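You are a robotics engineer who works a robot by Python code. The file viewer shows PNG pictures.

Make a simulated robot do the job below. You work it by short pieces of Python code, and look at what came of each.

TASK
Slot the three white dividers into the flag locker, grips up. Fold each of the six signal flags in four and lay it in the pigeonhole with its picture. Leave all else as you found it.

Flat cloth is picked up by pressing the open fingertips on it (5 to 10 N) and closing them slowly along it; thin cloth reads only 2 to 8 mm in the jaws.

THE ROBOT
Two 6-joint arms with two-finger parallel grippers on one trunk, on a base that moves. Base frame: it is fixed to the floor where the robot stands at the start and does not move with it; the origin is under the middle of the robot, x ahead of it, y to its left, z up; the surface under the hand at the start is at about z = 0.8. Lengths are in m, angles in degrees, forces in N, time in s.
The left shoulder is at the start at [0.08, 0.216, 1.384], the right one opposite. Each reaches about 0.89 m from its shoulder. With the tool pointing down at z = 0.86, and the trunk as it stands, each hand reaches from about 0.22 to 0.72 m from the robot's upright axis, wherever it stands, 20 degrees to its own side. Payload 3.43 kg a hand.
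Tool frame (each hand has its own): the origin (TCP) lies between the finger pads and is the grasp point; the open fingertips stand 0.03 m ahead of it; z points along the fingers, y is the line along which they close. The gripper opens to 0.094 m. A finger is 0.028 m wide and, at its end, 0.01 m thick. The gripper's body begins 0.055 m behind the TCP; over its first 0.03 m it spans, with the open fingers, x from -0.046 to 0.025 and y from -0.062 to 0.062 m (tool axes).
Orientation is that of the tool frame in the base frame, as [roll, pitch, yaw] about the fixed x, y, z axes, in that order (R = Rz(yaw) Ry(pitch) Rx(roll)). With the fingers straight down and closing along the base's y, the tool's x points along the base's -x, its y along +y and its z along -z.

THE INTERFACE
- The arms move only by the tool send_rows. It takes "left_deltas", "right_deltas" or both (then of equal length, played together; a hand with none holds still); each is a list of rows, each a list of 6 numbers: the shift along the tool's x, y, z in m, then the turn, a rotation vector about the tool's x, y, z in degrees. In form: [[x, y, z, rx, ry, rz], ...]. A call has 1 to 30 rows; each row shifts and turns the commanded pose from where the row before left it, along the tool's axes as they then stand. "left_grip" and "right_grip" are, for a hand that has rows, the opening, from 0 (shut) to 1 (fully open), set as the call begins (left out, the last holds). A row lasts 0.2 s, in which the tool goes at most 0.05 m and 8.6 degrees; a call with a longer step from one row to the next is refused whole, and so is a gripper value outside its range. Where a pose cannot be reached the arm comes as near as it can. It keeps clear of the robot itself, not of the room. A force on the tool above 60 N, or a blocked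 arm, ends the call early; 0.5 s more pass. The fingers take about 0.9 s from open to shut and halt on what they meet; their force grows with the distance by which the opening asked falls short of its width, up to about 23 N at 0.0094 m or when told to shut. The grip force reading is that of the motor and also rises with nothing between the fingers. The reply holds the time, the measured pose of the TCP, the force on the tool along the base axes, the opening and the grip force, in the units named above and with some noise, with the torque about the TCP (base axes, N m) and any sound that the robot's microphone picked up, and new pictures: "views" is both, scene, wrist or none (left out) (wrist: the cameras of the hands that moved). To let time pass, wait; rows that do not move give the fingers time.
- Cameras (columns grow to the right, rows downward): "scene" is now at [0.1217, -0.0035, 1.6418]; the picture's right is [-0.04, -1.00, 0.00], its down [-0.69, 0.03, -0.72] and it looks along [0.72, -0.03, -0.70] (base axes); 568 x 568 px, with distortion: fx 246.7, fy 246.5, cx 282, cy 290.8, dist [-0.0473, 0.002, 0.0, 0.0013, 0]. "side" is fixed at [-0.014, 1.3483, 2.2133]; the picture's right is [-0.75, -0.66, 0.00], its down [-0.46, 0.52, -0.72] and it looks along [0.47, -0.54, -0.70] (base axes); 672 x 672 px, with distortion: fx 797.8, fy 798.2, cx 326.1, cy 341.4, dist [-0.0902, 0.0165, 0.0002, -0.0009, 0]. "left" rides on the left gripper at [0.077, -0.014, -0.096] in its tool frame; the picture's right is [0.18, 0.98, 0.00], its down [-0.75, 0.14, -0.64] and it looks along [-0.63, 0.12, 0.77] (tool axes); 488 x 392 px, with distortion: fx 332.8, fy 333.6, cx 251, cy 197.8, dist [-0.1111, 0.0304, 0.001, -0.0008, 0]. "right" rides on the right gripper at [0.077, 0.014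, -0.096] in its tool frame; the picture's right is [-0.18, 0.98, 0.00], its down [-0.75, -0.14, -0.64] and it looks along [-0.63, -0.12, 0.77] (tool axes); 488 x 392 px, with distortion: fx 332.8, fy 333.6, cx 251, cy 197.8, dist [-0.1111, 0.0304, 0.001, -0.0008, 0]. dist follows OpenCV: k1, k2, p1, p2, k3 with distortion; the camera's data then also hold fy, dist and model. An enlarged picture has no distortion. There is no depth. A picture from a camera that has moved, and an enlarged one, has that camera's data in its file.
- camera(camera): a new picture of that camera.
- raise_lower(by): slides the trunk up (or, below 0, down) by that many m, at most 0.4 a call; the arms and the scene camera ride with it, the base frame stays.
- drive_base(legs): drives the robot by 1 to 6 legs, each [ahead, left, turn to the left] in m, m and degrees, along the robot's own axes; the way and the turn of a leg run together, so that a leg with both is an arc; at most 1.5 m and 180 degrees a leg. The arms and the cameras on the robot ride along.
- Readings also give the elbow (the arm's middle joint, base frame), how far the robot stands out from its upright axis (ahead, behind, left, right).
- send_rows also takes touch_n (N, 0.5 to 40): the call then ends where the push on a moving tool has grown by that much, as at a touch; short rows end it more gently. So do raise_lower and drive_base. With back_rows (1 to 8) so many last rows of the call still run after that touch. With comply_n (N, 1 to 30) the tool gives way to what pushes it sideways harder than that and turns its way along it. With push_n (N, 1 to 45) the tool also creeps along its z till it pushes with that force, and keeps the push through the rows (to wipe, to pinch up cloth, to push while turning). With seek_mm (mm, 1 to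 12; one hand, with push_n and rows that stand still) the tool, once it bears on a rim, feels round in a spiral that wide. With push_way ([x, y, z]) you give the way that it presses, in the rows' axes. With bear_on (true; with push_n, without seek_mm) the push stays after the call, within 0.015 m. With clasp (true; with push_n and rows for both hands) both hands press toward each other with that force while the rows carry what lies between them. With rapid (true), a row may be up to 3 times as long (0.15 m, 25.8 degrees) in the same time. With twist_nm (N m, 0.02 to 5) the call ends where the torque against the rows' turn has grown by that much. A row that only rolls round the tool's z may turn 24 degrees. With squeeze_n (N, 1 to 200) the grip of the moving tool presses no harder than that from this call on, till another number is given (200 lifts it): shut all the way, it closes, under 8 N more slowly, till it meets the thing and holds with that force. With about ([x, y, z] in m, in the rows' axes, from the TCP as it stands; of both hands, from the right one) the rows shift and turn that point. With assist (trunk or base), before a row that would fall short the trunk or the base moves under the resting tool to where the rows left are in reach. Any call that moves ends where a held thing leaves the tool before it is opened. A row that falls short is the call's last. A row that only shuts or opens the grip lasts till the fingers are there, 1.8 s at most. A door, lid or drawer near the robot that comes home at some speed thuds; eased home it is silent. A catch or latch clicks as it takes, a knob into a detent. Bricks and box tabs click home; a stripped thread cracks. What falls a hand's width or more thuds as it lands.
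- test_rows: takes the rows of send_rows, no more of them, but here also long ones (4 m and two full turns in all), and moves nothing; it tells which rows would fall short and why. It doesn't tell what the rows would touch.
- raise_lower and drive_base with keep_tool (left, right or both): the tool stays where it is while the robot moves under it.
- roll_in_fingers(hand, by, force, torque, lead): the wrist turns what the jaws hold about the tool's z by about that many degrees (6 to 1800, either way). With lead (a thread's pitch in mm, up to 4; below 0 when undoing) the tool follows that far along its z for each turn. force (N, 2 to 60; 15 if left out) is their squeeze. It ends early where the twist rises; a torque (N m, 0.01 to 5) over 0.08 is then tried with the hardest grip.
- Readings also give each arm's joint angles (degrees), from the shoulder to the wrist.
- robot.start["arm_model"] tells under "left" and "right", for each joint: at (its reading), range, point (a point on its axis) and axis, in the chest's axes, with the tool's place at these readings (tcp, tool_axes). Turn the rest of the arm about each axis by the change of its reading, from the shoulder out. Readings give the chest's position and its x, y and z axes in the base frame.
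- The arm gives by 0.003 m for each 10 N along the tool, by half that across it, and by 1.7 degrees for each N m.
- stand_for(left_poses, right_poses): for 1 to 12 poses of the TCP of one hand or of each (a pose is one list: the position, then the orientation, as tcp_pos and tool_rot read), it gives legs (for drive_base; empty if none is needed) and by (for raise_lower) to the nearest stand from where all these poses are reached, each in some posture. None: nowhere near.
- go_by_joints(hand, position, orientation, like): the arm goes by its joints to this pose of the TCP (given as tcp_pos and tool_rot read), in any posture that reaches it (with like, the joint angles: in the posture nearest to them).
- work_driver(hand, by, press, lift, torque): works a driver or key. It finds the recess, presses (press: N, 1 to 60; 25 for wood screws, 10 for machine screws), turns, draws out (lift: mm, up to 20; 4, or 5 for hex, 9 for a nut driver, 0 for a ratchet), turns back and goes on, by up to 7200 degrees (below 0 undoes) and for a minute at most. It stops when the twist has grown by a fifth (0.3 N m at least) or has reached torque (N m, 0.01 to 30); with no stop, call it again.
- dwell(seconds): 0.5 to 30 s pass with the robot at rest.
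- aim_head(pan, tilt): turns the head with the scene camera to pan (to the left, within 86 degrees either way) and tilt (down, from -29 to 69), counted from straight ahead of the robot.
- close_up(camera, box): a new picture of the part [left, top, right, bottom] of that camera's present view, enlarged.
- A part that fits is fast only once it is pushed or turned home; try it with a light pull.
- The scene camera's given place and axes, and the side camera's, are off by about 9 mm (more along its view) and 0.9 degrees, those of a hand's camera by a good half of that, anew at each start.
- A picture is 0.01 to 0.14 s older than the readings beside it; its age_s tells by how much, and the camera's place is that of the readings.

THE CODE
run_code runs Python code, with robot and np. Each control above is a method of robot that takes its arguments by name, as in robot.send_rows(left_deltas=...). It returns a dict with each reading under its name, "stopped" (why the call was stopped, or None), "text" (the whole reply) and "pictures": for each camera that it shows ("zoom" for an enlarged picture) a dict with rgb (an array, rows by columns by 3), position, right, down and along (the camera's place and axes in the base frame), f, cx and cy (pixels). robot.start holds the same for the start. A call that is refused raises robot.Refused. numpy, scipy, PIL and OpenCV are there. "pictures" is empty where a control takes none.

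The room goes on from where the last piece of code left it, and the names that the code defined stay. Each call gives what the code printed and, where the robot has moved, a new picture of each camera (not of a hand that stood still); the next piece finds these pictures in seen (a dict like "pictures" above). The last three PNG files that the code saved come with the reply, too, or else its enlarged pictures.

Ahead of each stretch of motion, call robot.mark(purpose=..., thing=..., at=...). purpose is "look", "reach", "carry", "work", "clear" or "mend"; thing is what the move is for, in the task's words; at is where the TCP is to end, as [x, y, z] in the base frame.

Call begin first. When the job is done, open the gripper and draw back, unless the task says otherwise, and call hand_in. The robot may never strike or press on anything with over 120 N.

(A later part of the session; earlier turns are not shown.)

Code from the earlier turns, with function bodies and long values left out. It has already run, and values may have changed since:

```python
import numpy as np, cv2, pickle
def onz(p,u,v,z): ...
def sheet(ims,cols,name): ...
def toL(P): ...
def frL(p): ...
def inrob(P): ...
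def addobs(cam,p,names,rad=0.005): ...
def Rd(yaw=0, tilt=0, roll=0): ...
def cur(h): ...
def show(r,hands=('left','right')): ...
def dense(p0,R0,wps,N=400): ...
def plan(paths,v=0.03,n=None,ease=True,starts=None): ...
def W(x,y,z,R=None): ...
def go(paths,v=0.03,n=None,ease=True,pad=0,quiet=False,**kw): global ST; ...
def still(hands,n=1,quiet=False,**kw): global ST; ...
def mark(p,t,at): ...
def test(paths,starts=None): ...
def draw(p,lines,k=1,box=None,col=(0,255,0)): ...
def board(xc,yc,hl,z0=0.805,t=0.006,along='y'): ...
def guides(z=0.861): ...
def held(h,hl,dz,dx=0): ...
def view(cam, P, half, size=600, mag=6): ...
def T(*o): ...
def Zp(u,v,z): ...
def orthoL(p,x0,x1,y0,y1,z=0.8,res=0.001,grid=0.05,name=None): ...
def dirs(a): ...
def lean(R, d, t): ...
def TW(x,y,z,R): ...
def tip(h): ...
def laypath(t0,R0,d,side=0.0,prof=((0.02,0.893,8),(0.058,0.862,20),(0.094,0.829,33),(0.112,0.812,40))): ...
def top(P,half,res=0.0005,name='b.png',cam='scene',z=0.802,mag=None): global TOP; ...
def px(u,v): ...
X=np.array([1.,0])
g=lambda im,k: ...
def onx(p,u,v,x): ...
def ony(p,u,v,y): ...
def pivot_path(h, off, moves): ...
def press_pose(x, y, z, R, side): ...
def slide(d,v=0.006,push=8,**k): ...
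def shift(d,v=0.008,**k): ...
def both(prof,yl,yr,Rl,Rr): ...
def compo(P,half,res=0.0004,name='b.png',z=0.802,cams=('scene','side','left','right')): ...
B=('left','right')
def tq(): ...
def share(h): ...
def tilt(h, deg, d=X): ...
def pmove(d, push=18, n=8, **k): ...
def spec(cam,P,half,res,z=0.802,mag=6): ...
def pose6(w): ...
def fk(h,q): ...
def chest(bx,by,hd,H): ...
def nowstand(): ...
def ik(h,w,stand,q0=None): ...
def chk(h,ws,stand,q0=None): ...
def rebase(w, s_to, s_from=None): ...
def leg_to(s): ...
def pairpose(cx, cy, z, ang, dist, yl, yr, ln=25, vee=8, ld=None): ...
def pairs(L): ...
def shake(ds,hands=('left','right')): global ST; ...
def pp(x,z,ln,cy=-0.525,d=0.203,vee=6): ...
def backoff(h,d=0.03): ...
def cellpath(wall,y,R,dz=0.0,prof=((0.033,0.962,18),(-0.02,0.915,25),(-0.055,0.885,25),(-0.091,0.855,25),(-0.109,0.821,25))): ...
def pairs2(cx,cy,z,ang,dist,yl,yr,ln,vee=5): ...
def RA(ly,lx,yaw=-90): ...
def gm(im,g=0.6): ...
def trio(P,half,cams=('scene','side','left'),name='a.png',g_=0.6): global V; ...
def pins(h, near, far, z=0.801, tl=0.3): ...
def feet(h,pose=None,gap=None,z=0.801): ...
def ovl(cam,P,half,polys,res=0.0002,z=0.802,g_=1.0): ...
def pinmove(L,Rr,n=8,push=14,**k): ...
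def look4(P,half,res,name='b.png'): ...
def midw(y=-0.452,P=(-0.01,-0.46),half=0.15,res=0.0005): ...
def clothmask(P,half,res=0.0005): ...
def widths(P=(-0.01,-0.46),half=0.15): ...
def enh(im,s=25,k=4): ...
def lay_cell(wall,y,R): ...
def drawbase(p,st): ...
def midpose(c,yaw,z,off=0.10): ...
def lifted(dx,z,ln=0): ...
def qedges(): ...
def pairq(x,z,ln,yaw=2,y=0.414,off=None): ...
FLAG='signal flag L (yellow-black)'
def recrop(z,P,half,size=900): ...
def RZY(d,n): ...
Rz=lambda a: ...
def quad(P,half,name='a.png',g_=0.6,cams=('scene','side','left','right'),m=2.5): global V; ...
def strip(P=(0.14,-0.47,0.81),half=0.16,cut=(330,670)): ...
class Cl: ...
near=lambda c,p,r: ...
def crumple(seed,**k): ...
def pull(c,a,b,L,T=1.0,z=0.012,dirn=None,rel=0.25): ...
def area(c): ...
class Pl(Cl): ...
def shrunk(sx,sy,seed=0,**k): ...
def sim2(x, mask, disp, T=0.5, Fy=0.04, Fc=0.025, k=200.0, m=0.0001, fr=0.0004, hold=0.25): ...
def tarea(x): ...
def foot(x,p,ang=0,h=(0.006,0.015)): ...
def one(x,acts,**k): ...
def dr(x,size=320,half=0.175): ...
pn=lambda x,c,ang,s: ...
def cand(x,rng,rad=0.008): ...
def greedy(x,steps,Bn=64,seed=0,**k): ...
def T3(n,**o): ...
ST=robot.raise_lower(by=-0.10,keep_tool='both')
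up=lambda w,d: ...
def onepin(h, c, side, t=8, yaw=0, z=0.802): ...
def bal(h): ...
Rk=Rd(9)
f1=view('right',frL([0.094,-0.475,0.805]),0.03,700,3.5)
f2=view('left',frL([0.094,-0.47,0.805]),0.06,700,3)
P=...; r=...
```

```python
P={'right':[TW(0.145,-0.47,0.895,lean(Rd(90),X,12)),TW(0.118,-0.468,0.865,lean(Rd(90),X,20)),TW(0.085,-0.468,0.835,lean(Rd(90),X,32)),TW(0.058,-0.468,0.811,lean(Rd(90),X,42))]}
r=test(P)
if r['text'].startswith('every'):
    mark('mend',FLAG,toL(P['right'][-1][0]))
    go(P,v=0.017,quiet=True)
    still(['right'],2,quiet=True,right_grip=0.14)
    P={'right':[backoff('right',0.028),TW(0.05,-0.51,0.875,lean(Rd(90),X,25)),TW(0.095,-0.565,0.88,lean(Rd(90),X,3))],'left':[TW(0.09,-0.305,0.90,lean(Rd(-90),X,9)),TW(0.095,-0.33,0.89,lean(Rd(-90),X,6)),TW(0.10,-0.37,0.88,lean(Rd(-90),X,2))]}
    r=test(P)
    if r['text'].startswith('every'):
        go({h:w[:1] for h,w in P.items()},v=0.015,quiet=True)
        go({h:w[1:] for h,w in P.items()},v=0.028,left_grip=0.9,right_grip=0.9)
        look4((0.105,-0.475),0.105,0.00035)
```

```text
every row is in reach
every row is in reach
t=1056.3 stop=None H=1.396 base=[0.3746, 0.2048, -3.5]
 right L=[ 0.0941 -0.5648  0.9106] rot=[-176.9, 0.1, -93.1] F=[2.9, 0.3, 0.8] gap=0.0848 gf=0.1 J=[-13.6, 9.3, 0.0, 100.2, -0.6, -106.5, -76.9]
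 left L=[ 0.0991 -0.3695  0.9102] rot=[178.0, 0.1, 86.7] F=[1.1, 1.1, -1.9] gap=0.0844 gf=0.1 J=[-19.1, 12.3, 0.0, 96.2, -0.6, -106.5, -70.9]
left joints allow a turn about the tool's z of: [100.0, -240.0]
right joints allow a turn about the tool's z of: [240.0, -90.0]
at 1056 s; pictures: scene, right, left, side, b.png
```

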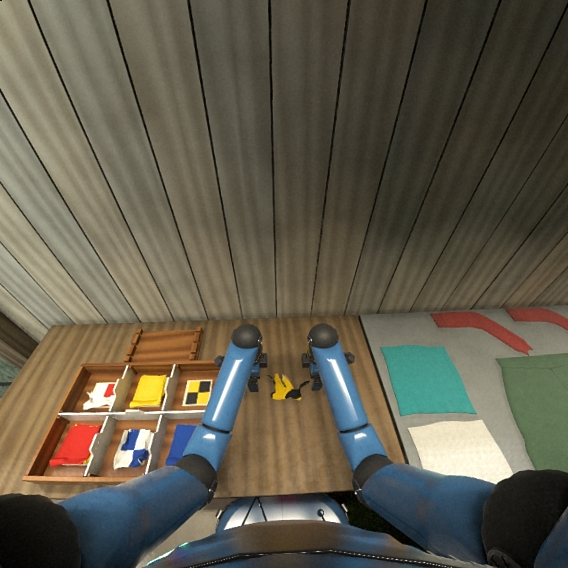

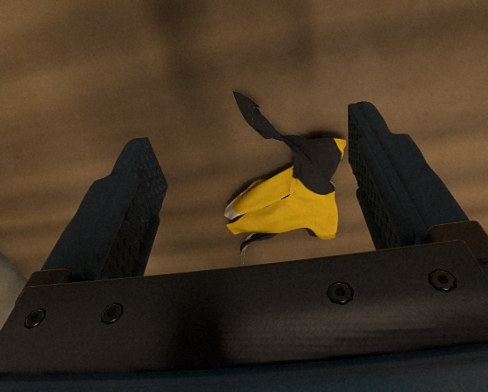

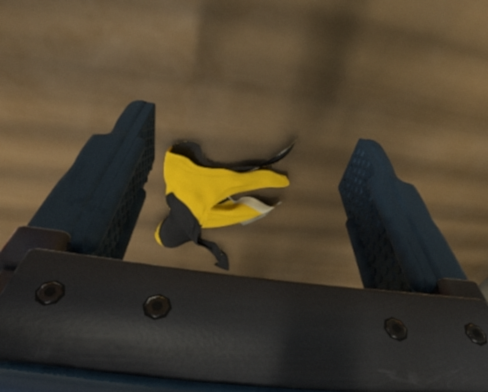

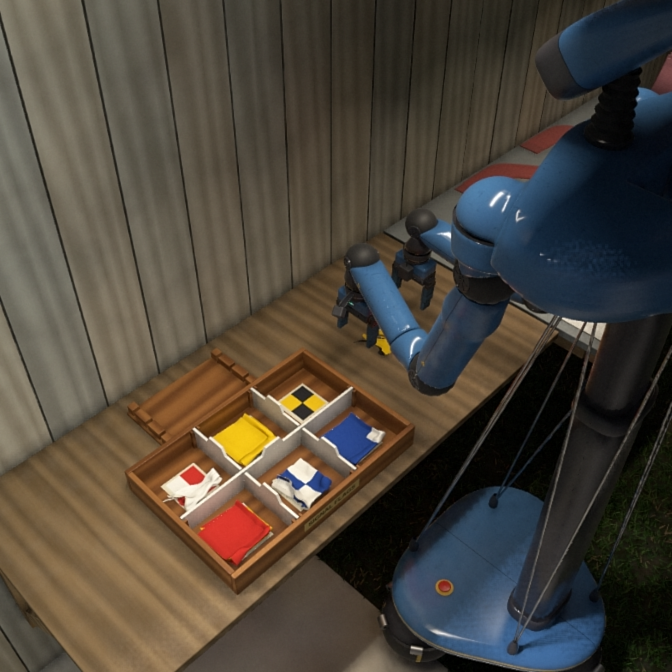

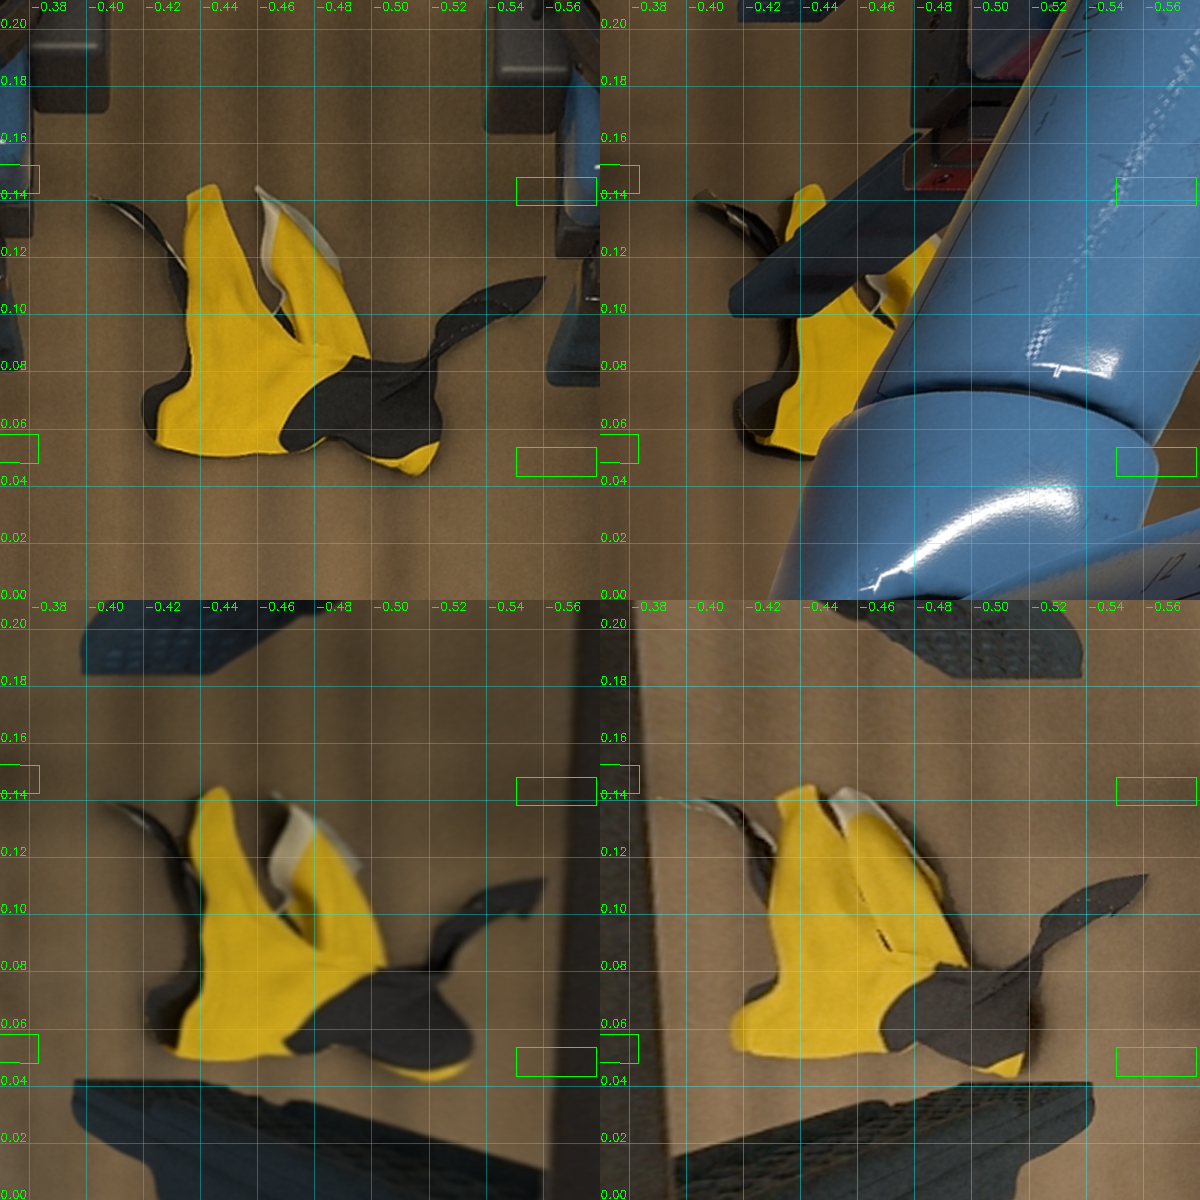

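```python
V={k:view(k,frL([0.125,-0.465,0.805]),0.05,700,mag=(6 if k=='scene' else 3.5)) for k in ('scene','left','right')}
sheet([gm(V[k]['rgb'],0.55) for k in V],3,'a.png')
```

```text
at 1056 s; pictures: none, as the robot has not moved
```

```python
print([V[k]['rgb'].shape for k in V])
sheet([gm(V[k]['rgb'],0.55) for k in V],3,'d.png')
```

```text
[(700, 700, 3), (700, 700, 3), (700, 700, 3)]
at 1056 s; pictures: none, as the robot has not moved
```

```python
V={k:view(k,frL([0.125,-0.465,0.805]),0.045,650,mag=(6 if k=='scene' else 3.5)) for k in ('scene','left','right')}
sheet([gm(V[k]['rgb'],0.55) for k in V],3,'a.png')
```

```text
at 1056 s; pictures: a.png
```

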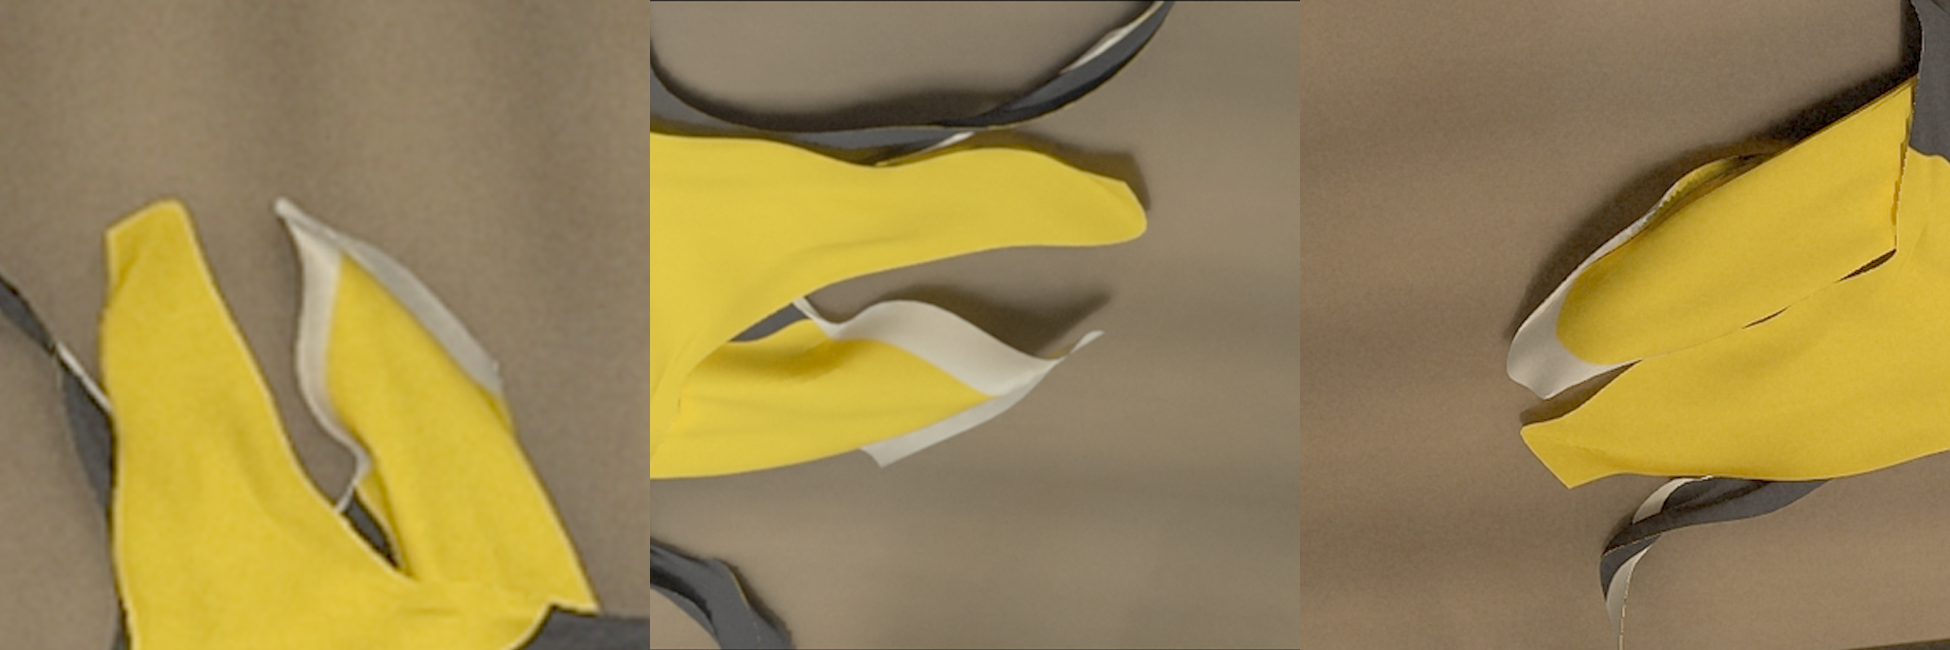

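```python
Yh=T3('Yh true',scene=(497,363),left=(232,466)); T3('tape end',scene=(499,393),left=(210,449)); T3('tip',scene=(281,202),left=(452,335),right=(247,398)); T3('fork',scene=(335,238),left=(385,378))
T3('Yf a',scene=(108,233),left=(476,181),right=(269,487)); T3('Yf b',scene=(178,202),left=(497,230),right=(221,433))
print([toL(onz(V['right'],u,v,0.803)).round(4) for u,v in[(430,158),(612,80)]])
V2={k:view(k,frL([0.10,-0.48,0.805]),0.09,650,mag=(6 if k=='scene' else 2)) for k in ('scene','left','right')}
sheet([gm(V2[k]['rgb'],0.55) for k in V2],3,'a.png')
```

```text
Yh true [ 0.1157 -0.4881  0.8111] [0.0001, 0.0001]
tape end [ 0.1126 -0.4882  0.8082] [0.0, 0.0]
tip [ 0.1391 -0.4588  0.8117] [0.0011, 0.0017, 0.0023]
fork [ 0.1336 -0.4668  0.8127] [0.0003, 0.0003]
Yf a [ 0.139  -0.4357  0.8069] [0.0004, 0.0003, 0.0002]
Yf b [ 0.1444 -0.4454  0.8043] [0.0001, 0.0001, 0.0]
[array([ 0.1064, -0.4901,  0.803 ]), array([ 0.0819, -0.4991,  0.803 ])]
at 1056 s; pictures: a.png
```

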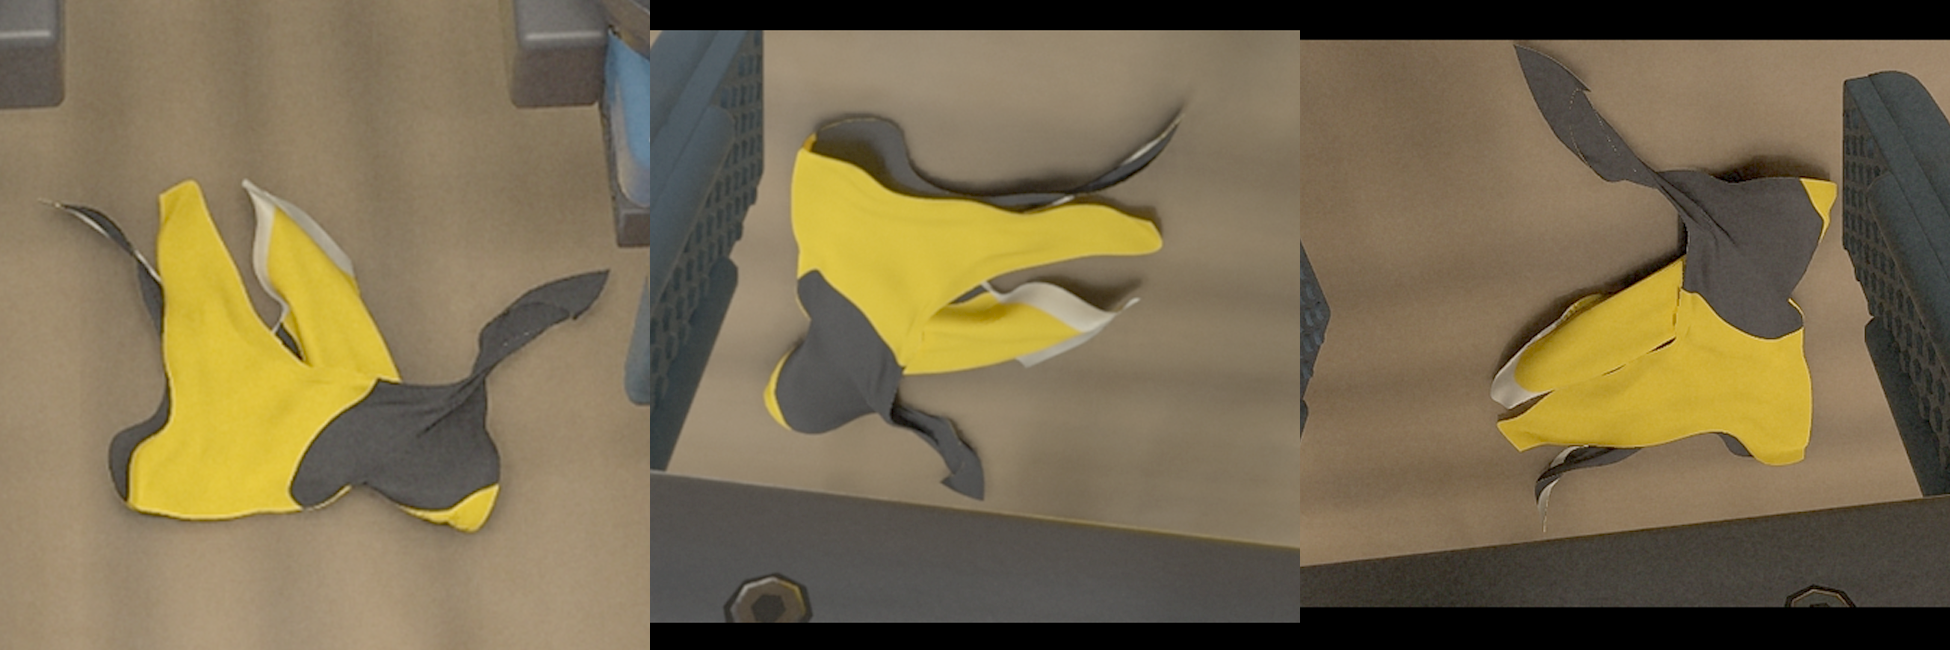

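```python
def pinpose(a,b,yaw_near,z=0.8035):
    # fingertips' middles at a and b; of the two possible turns the one nearest to yaw_near
    a=np.array(a,float); b=np.array(b,float); d=b-a; y=np.degrees(np.arctan2(d[1],d[0]))-90; y+=180*np.round((yaw_near-y)/180); m=(a+b)/2
    return TW(m[0],m[1],z,Rd(y)),float(np.clip((np.linalg.norm(d)-0.01)/0.094,0,1)),y
def slideto(tg,push=16,v=0.008,n=None,**k):
    w={h:[(np.array([*frL([c[0],c[1],0])[:2],cur(h)[0][2]]),Rd(c[2]))] for h,c in tg.items()}
    mark('mend',FLAG,toL(list(w.values())[0][0][0])); go(w,v=v,n=n,push_n=push,quiet=True,**k)
    for h in w: bal(h)
    if ST['stopped']: print('STOP',ST['stopped'])
pr,gr,yr=pinpose((0.125,-0.4895),(0.110,-0.556),0); print(gr,yr)
P={'right':[TW(0.11,-0.54,0.86,Rd(35)),up(pr,0.022),pr],'left':[TW(0.115,-0.355,0.875,Rd(-50)),TW(0.13,-0.35,0.87,Rd(-15)),TW(0.135,-0.35,0.865,Rd(0))]}
r=test(P)
if r['text'].startswith('every'):
    mark('mend',FLAG,toL(pr[0]))
    go(P,v=0.035,quiet=True,right_grip=gr,left_grip=0.25)
    still(['right'],5,push_n=15,quiet=True); bal('right')
    a=ovl('right',(0.115,-0.52),0.07,feet('right'),0.0002,g_=0.55)
    slideto({'right':(0.135,-0.55,yr)},push=15,n=6,right_grip=0.04)
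    b=ovl('right',(0.115,-0.52),0.07,feet('right'),0.0002,g_=0.55)
    sheet([a,b],2,'a.png')
```

```text
0.618837675792539 -12.711132565529482
every row is in reach
right F [-0.8 -3.2 15.2] load share to the far/left finger 0.45 tilt -0.00 tip [ 0.1177 -0.5225  0.8012] gap 0.058
right F [-0.2  3.7 15.2] load share to the far/left finger -3.29 tilt 0.10 tip [ 0.1356 -0.5488  0.8012] gap 0.0036
at 1064 s; pictures: scene, right, left, side, a.png
```

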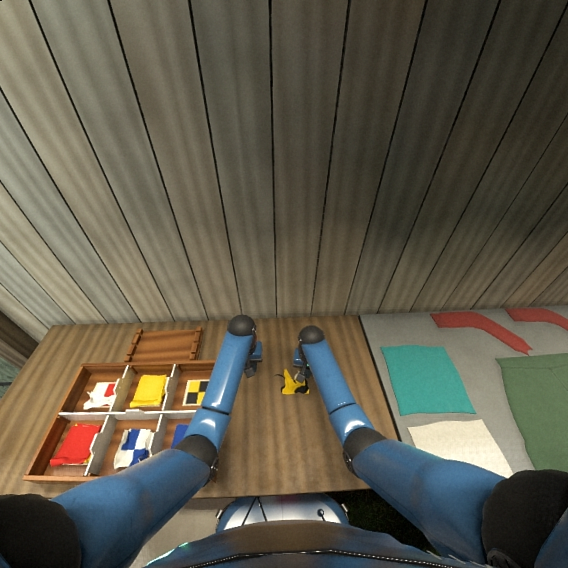

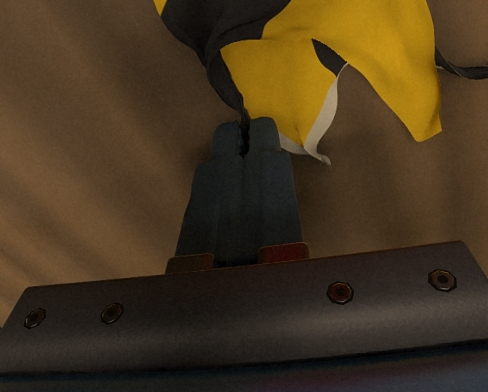

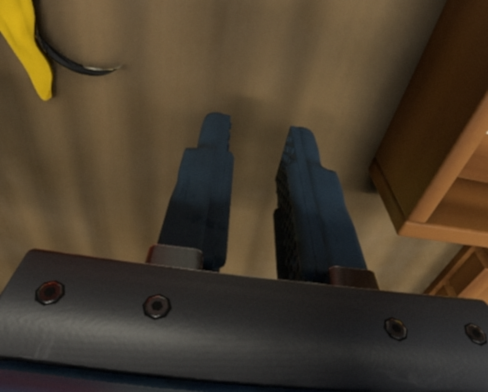

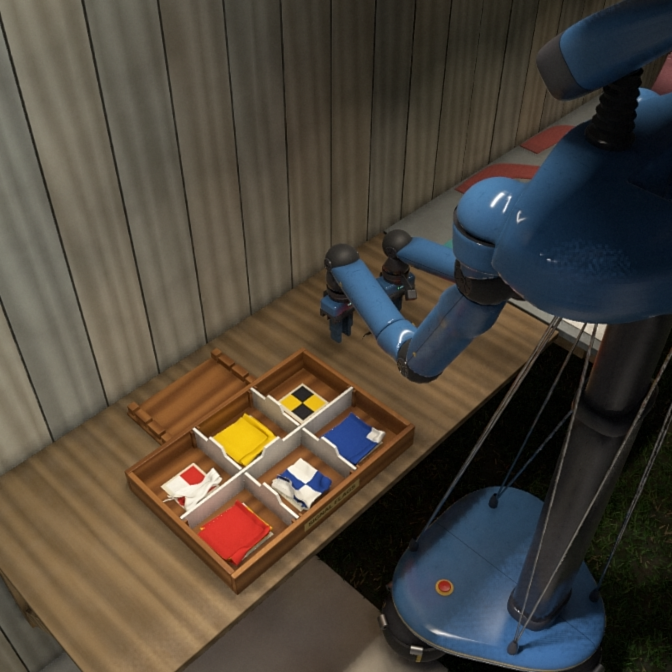

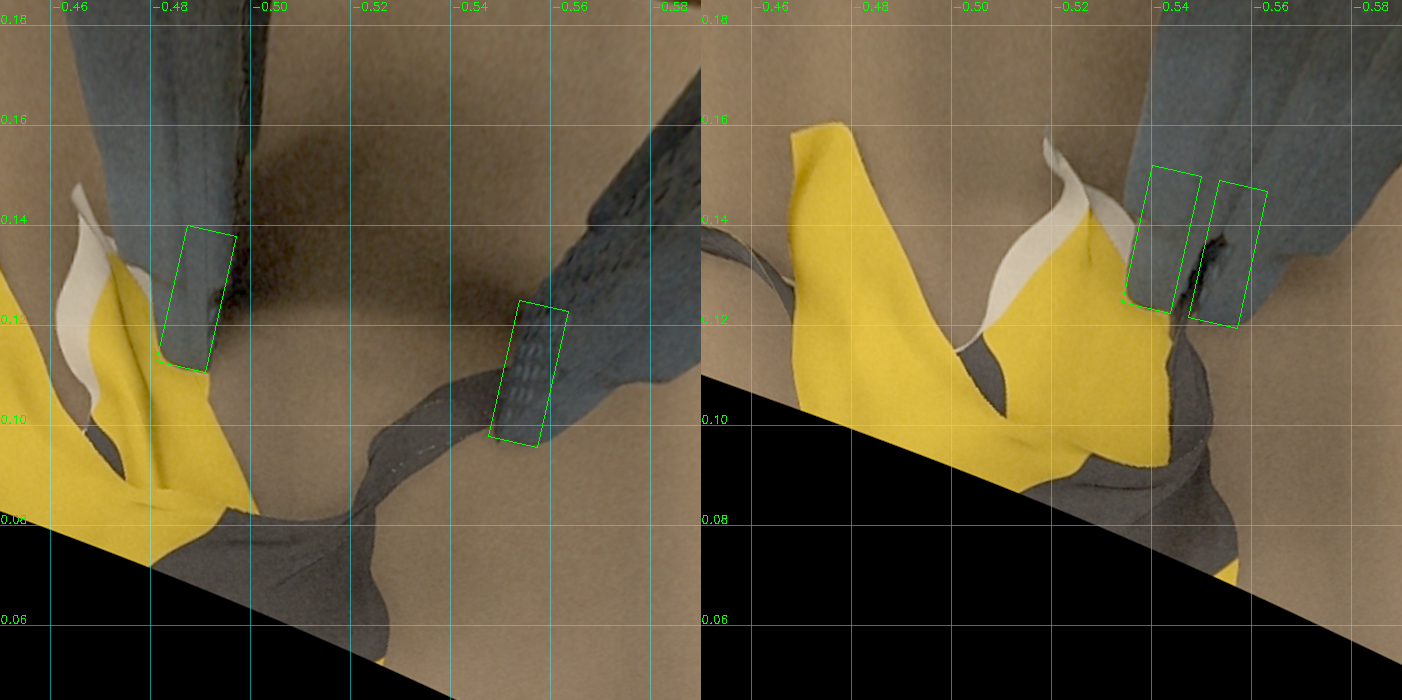

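```python
a=ovl('left',(0.13,-0.45),0.05,[],0.00015,g_=0.7); b=ovl('scene',(0.11,-0.49),0.08,[],0.00024,g_=0.6)
sheet([a[:666,:666],b[:666,:666]],2,'a.png')
P={'right':[up(cur('right'),0.022),TW(0.12,-0.585,0.85,Rd(35)),TW(0.10,-0.60,0.86,Rd(88))]}
r=test(P)
if r['text'].startswith('every'):
    mark('mend',FLAG,toL(P['right'][-1][0]))
    still(['right'],1,quiet=True,right_grip=0.13)
    go({'right':P['right'][:1]},v=0.014,quiet=True)
    go({'right':P['right'][1:]},v=0.035,quiet=True,right_grip=0.7)
    sheet([ovl(c,(0.11,-0.495),0.08,[],0.00024,g_=0.6)[:666,:666] for c in('scene','left','right')],3,'b.png')
```

```text
every row is in reach
at 1076 s; pictures: scene, right, side, a.png, b.png
```

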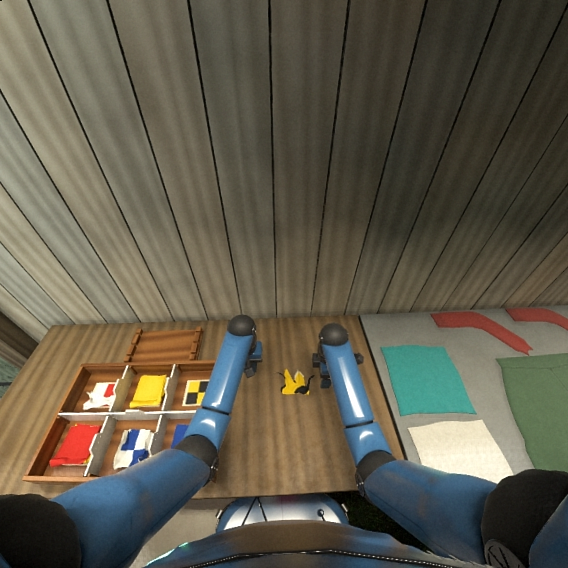

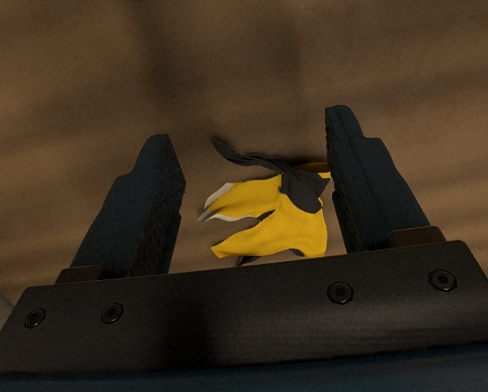

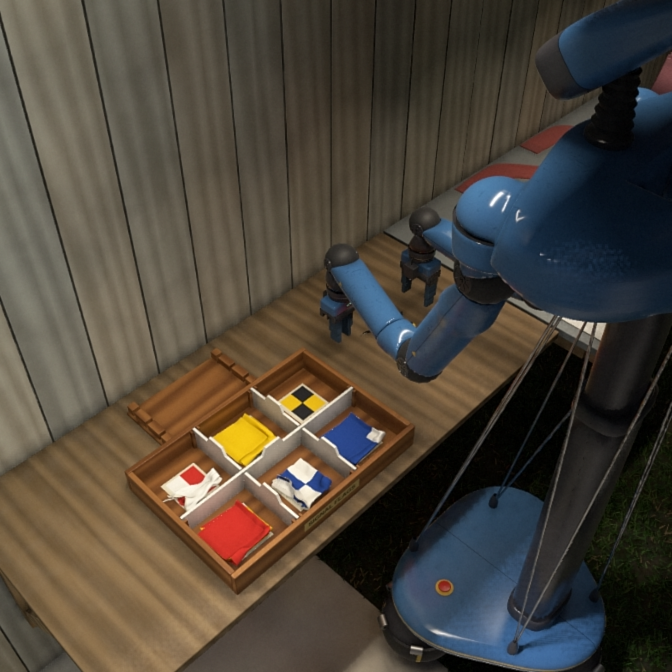

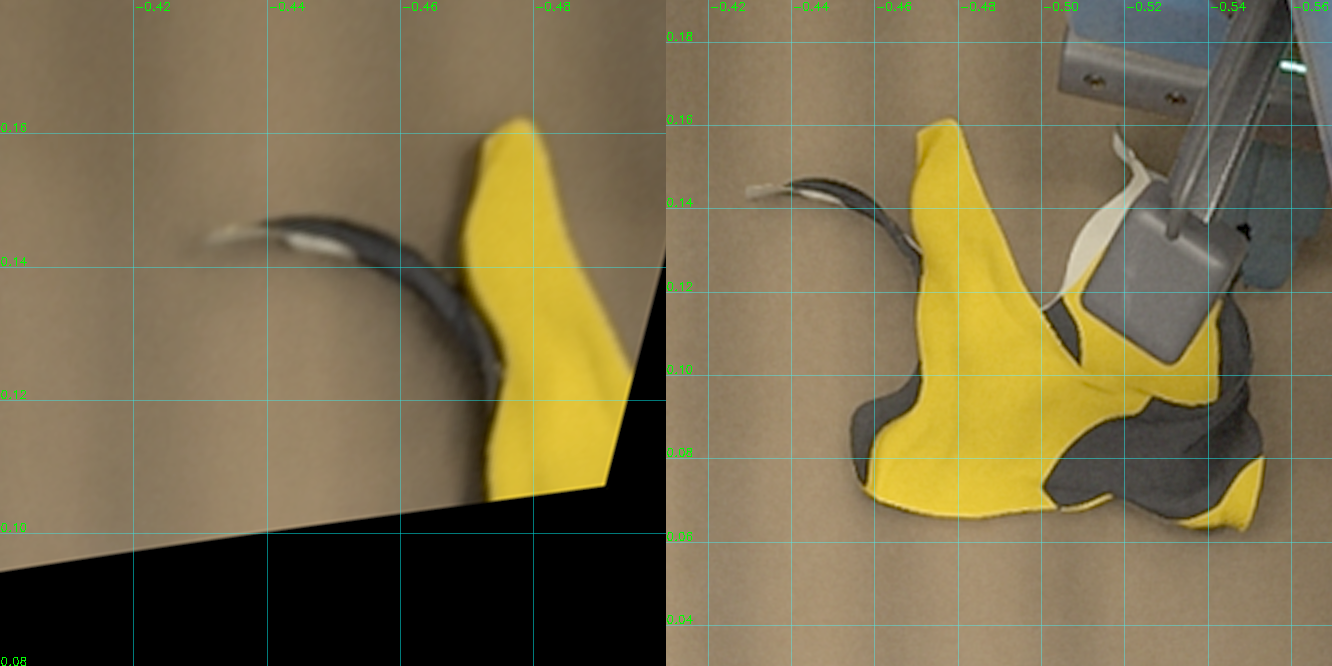

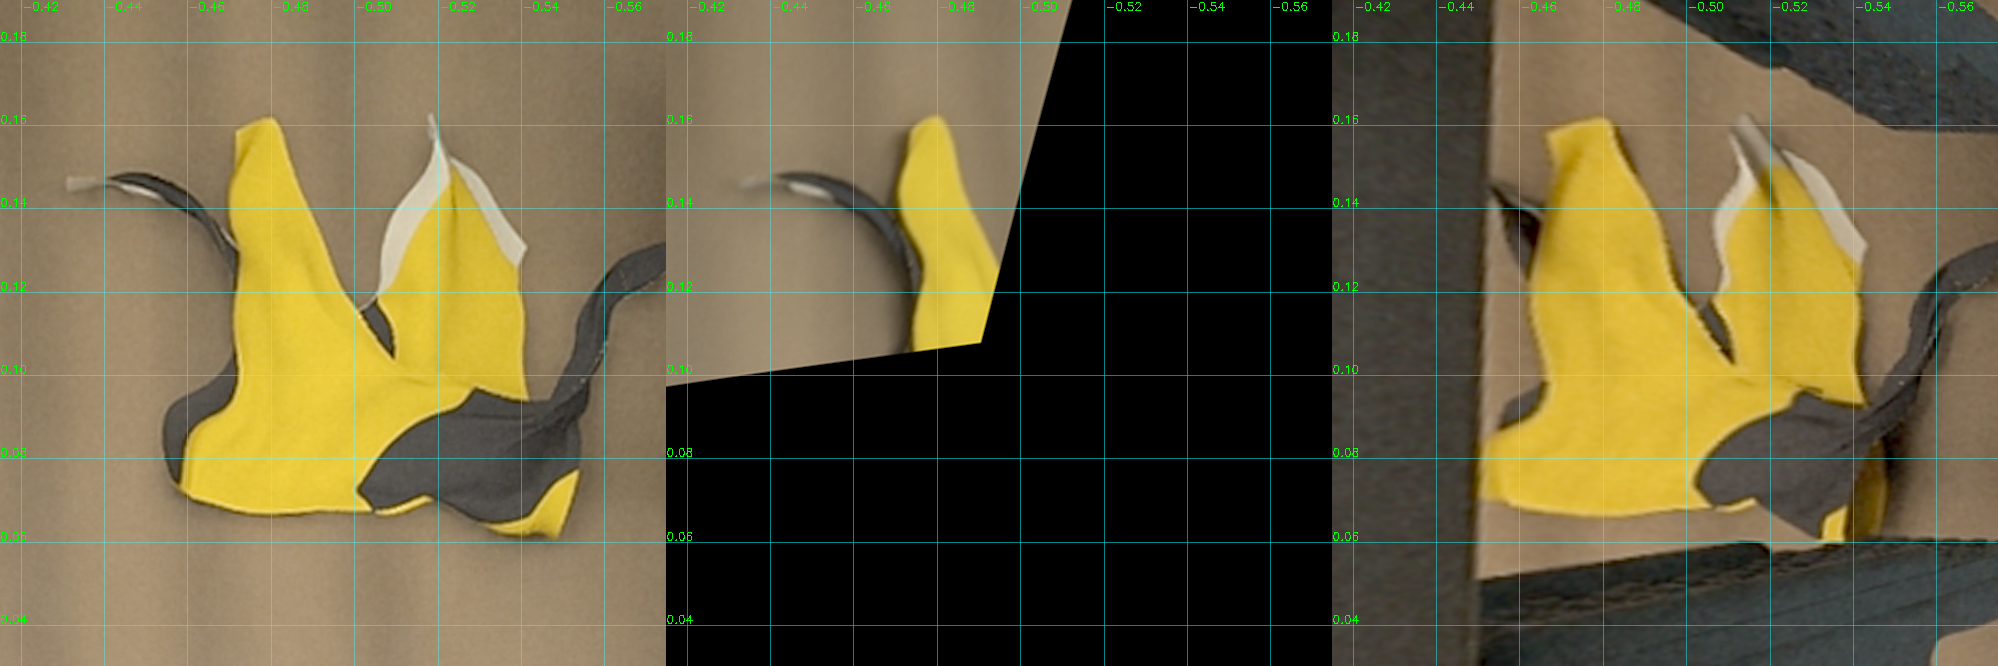

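```python
pl,gl,yl=pinpose((0.075,-0.449),(0.156,-0.464),-90); print(gl,yl)
P={'left':[TW(0.125,-0.41,0.855,Rd(-55)),up(pl,0.025),pl]}
r=test(P)
if r['text'].startswith('every'):
    mark('mend',FLAG,toL(pl[0]))
    go(P,v=0.035,quiet=True,left_grip=gl)
    still(['left'],5,push_n=18,quiet=True); bal('left')
    a=ovl('left',(0.115,-0.47),0.07,feet('left'),0.00022,g_=0.7)
    q,g2,y2=pinpose((0.074,-0.445),(0.152,-0.421),-90); c=toL(q[0])
    slideto({'left':(c[0],c[1],y2)},push=18,v=0.02)
    go({'left':[up(cur('left'),0.022)]},v=0.012,quiet=True)
    b=ovl('left',(0.115,-0.46),0.07,feet('left'),0.00022,g_=0.7); c=ovl('right',(0.115,-0.53),0.07,[],0.00022,g_=0.55)
    sheet([a,b,c],3,'a.png')
```

```text
0.7699700138986798 -100.49147701233161
every row is in reach
left F [-4.1  4.3 17.6] load share to the far/left finger 0.08 tilt -0.30 tip [ 0.1158 -0.4566  0.8008] gap 0.0724
left F [-3.3 -3.3 18.6] load share to the far/left finger -0.59 tilt -0.10 tip [ 0.1122 -0.4369  0.8007] gap 0.0728
at 1084 s; pictures: scene, left, side, a.png
```

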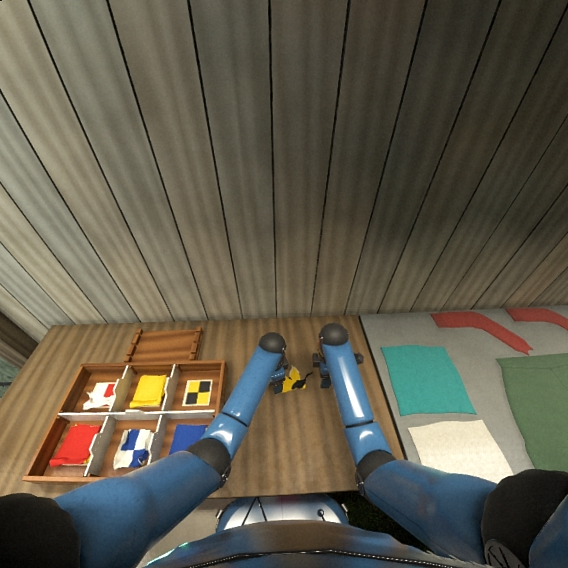

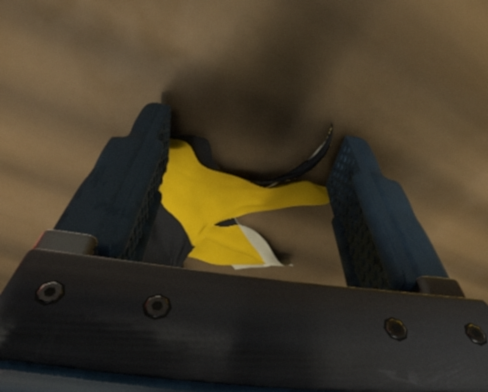

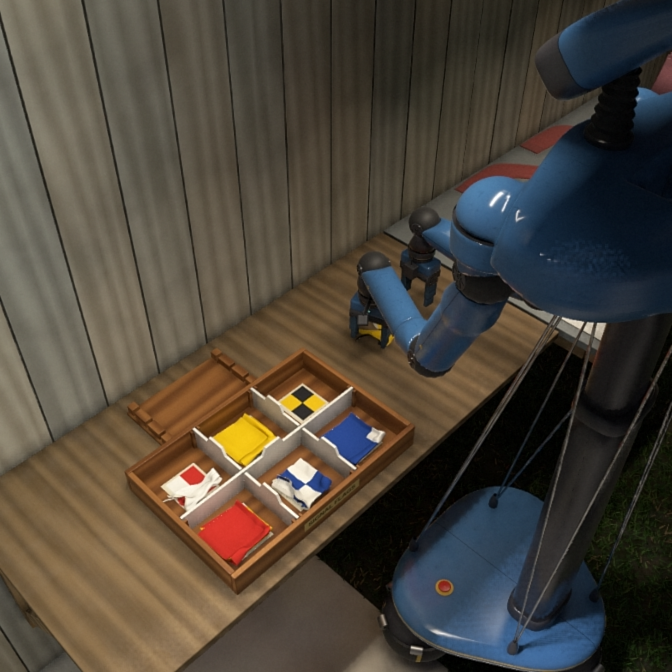

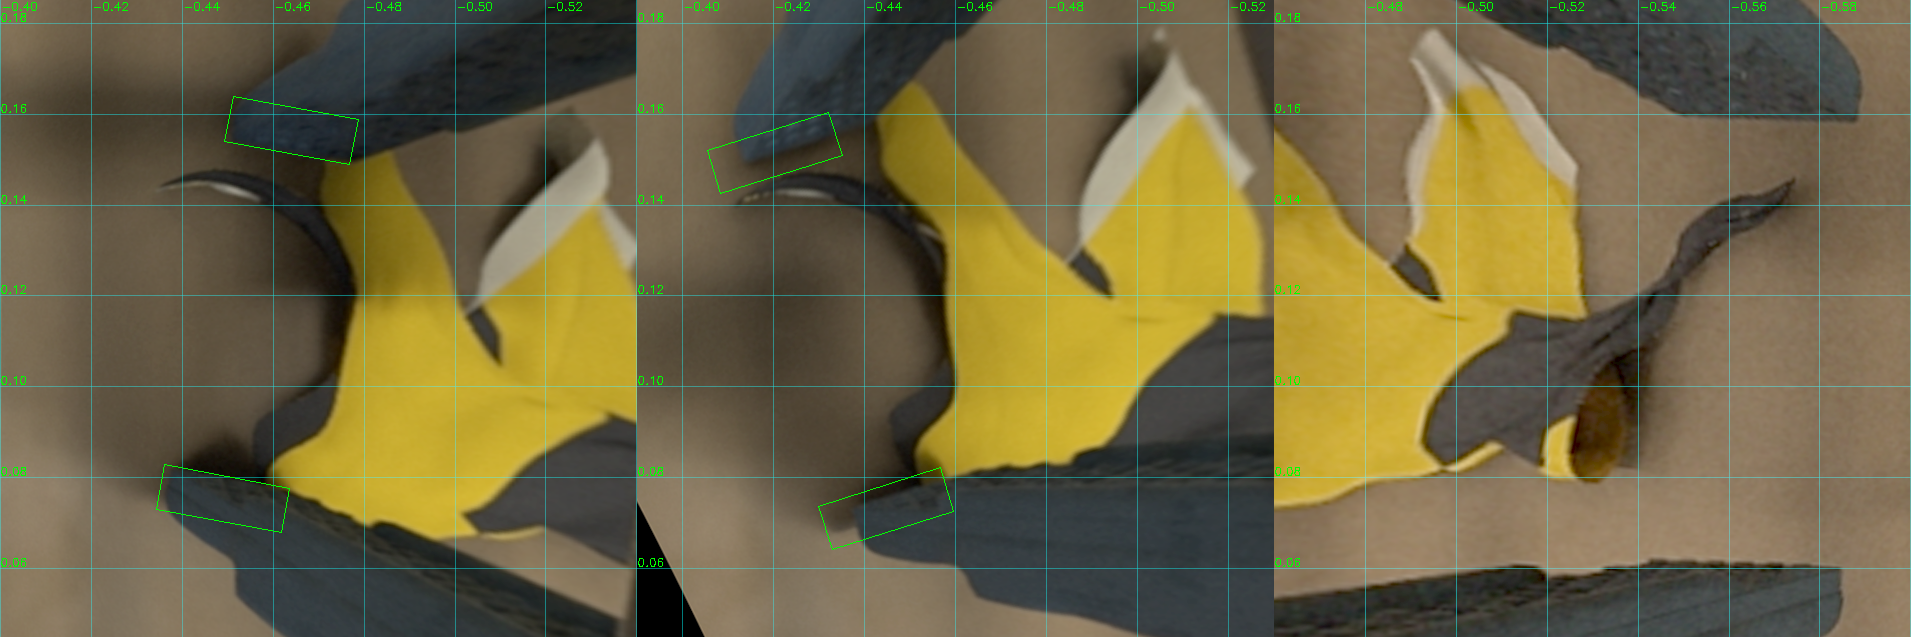

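```python
for sep in (0.12,0.105,0.095,0.085):
    print(sep); test({'left':[TW(0.118,-0.49+sep/2,0.825,Rd(-90))],'right':[TW(0.115,-0.49-sep/2,0.825,Rd(90))]})
for sep in (0.125,0.115,0.105):
    print('yy',sep); test({'left':[TW(0.15,-0.49+sep/2,0.825,Rd(-20))],'right':[TW(0.145,-0.49-sep/2,0.825,Rd(0))]})
V={k:view(k,frL([0.12,-0.49,0.805]),0.095,650,mag=(6 if k=='scene' else 1.5)) for k in ('scene','side','right')}
sheet([gm(V[k]['rgb'],0.55) for k in V],3,'a.png')
```

```text
0.12
every row is in reach
0.105
every row is in reach
0.095
every row is in reach
0.085
every row is in reach
yy 0.125
every row is in reach
yy 0.115
every row is in reach
yy 0.105
every row is in reach
at 1084 s; pictures: scene, side, a.png
```

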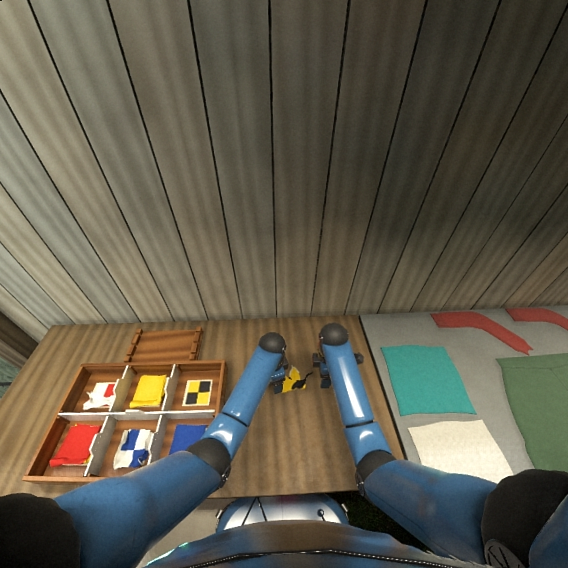

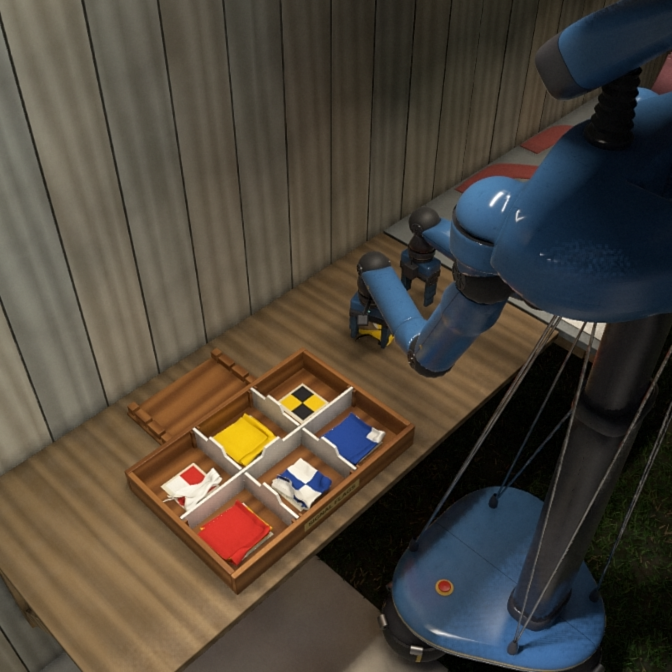

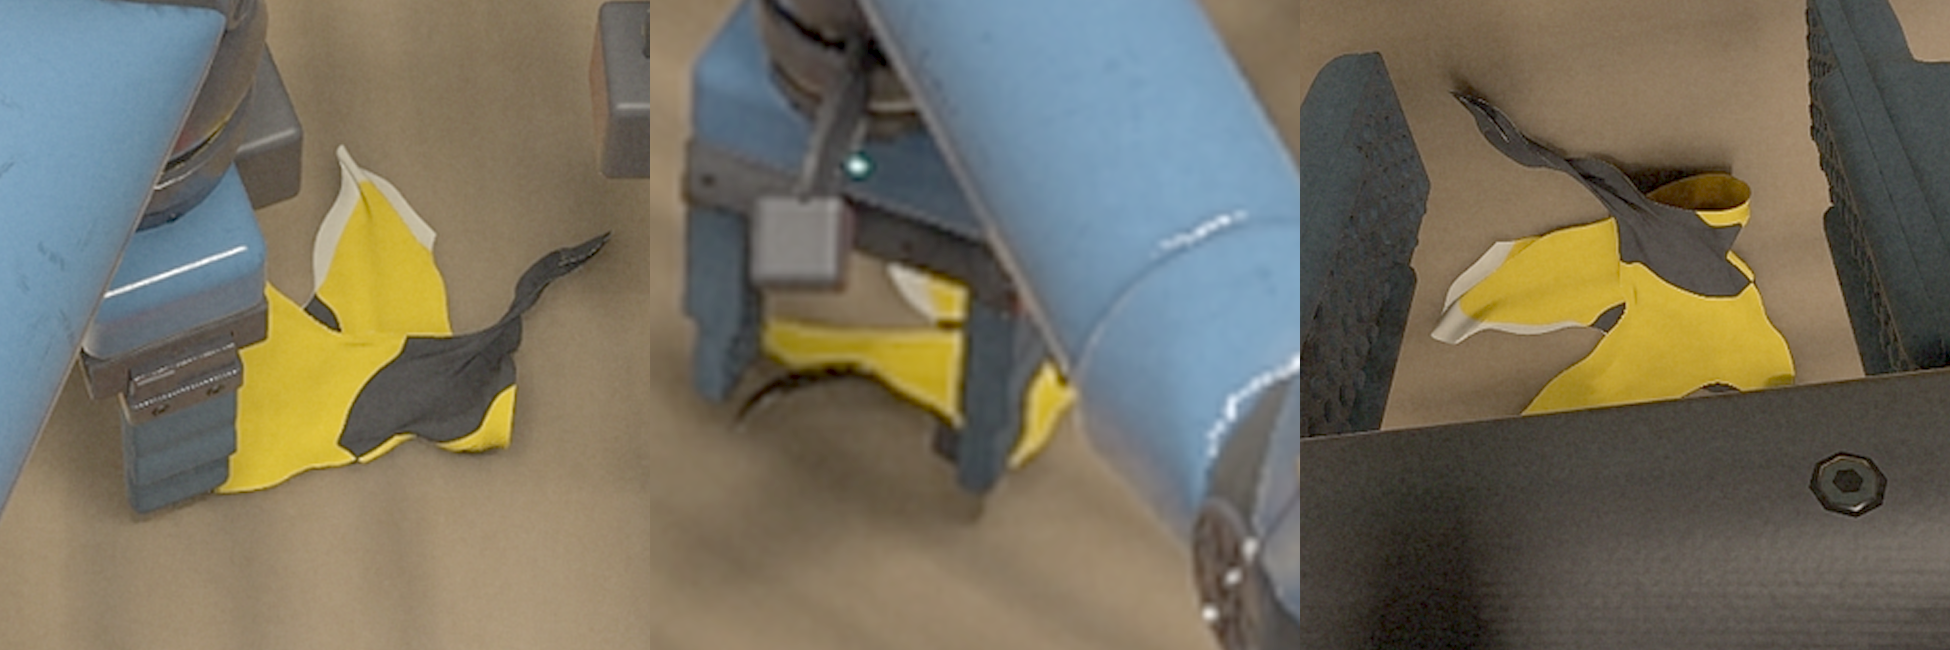

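```python
pr,gr,yr=pinpose((0.085,-0.542),(0.1465,-0.536),90); pl,gl,yl=pinpose((0.143,-0.417),(0.161,-0.449),-30); print(gr,yr,gl,yl)
pl2=pinpose((0.143,-0.417),(0.161,-0.449),30); print(pl2[2])
P={'left':[TW(0.14,-0.425,0.835,Rd(-25)),up(pl,0.018),pl],'right':[TW(0.11,-0.565,0.845,Rd(92)),up(pr,0.02),pr]}
r=test(P)
if r['text'].startswith('every'):
    mark('mend',FLAG,toL(pl[0]))
    go(P,v=0.03,quiet=True,left_grip=gl,right_grip=gr,touch_n=None) if False else go(P,v=0.03,quiet=True,left_grip=gl,right_grip=gr)
    show(ST)
    still(B,5,push_n=16,quiet=True); bal('left'); bal('right')
    look4((0.125,-0.48),0.09,0.0003)
```

```text
0.550978614597212 95.5721978039638 0.2842033989507624 29.357753542791272
29.357753542791272
every row is in reach
t=1088.7 stop=None H=1.396 base=[0.3746, 0.2048, -3.5]
 left L=[ 0.1519 -0.4336  0.8331] rot=[179.7, 0.0, -153.9] F=[-0.2, 0.8, -0.7] gap=0.0272 gf=0.0 J=[-23.8, 25.6, 0.0, 62.6, -0.2, -88.4, 53.4]
 right L=[ 0.1156 -0.5393  0.8332] rot=[179.7, 0.0, -87.3] F=[0.7, 0.7, 0.2] gap=0.0520 gf=0.0 J=[-15.9, 14.4, 0.0, 79.4, 0.0, -94.1, -80.3]
left joints allow a turn about the tool's z of: [220.0, -10.0]
right joints allow a turn about the tool's z of: [180.0, -90.0]
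left F [-1.8  4.  15. ] load share to the far/left finger -0.35 tilt 0.10 tip [ 0.1518 -0.4337  0.8009] gap 0.0272
right F [ 0.7 -3.  18.1] load share to the far/left finger -0.97 tilt -0.30 tip [ 0.1151 -0.5392  0.801 ] gap 0.052
at 1091 s; pictures: scene, right, left, side, b.png
```

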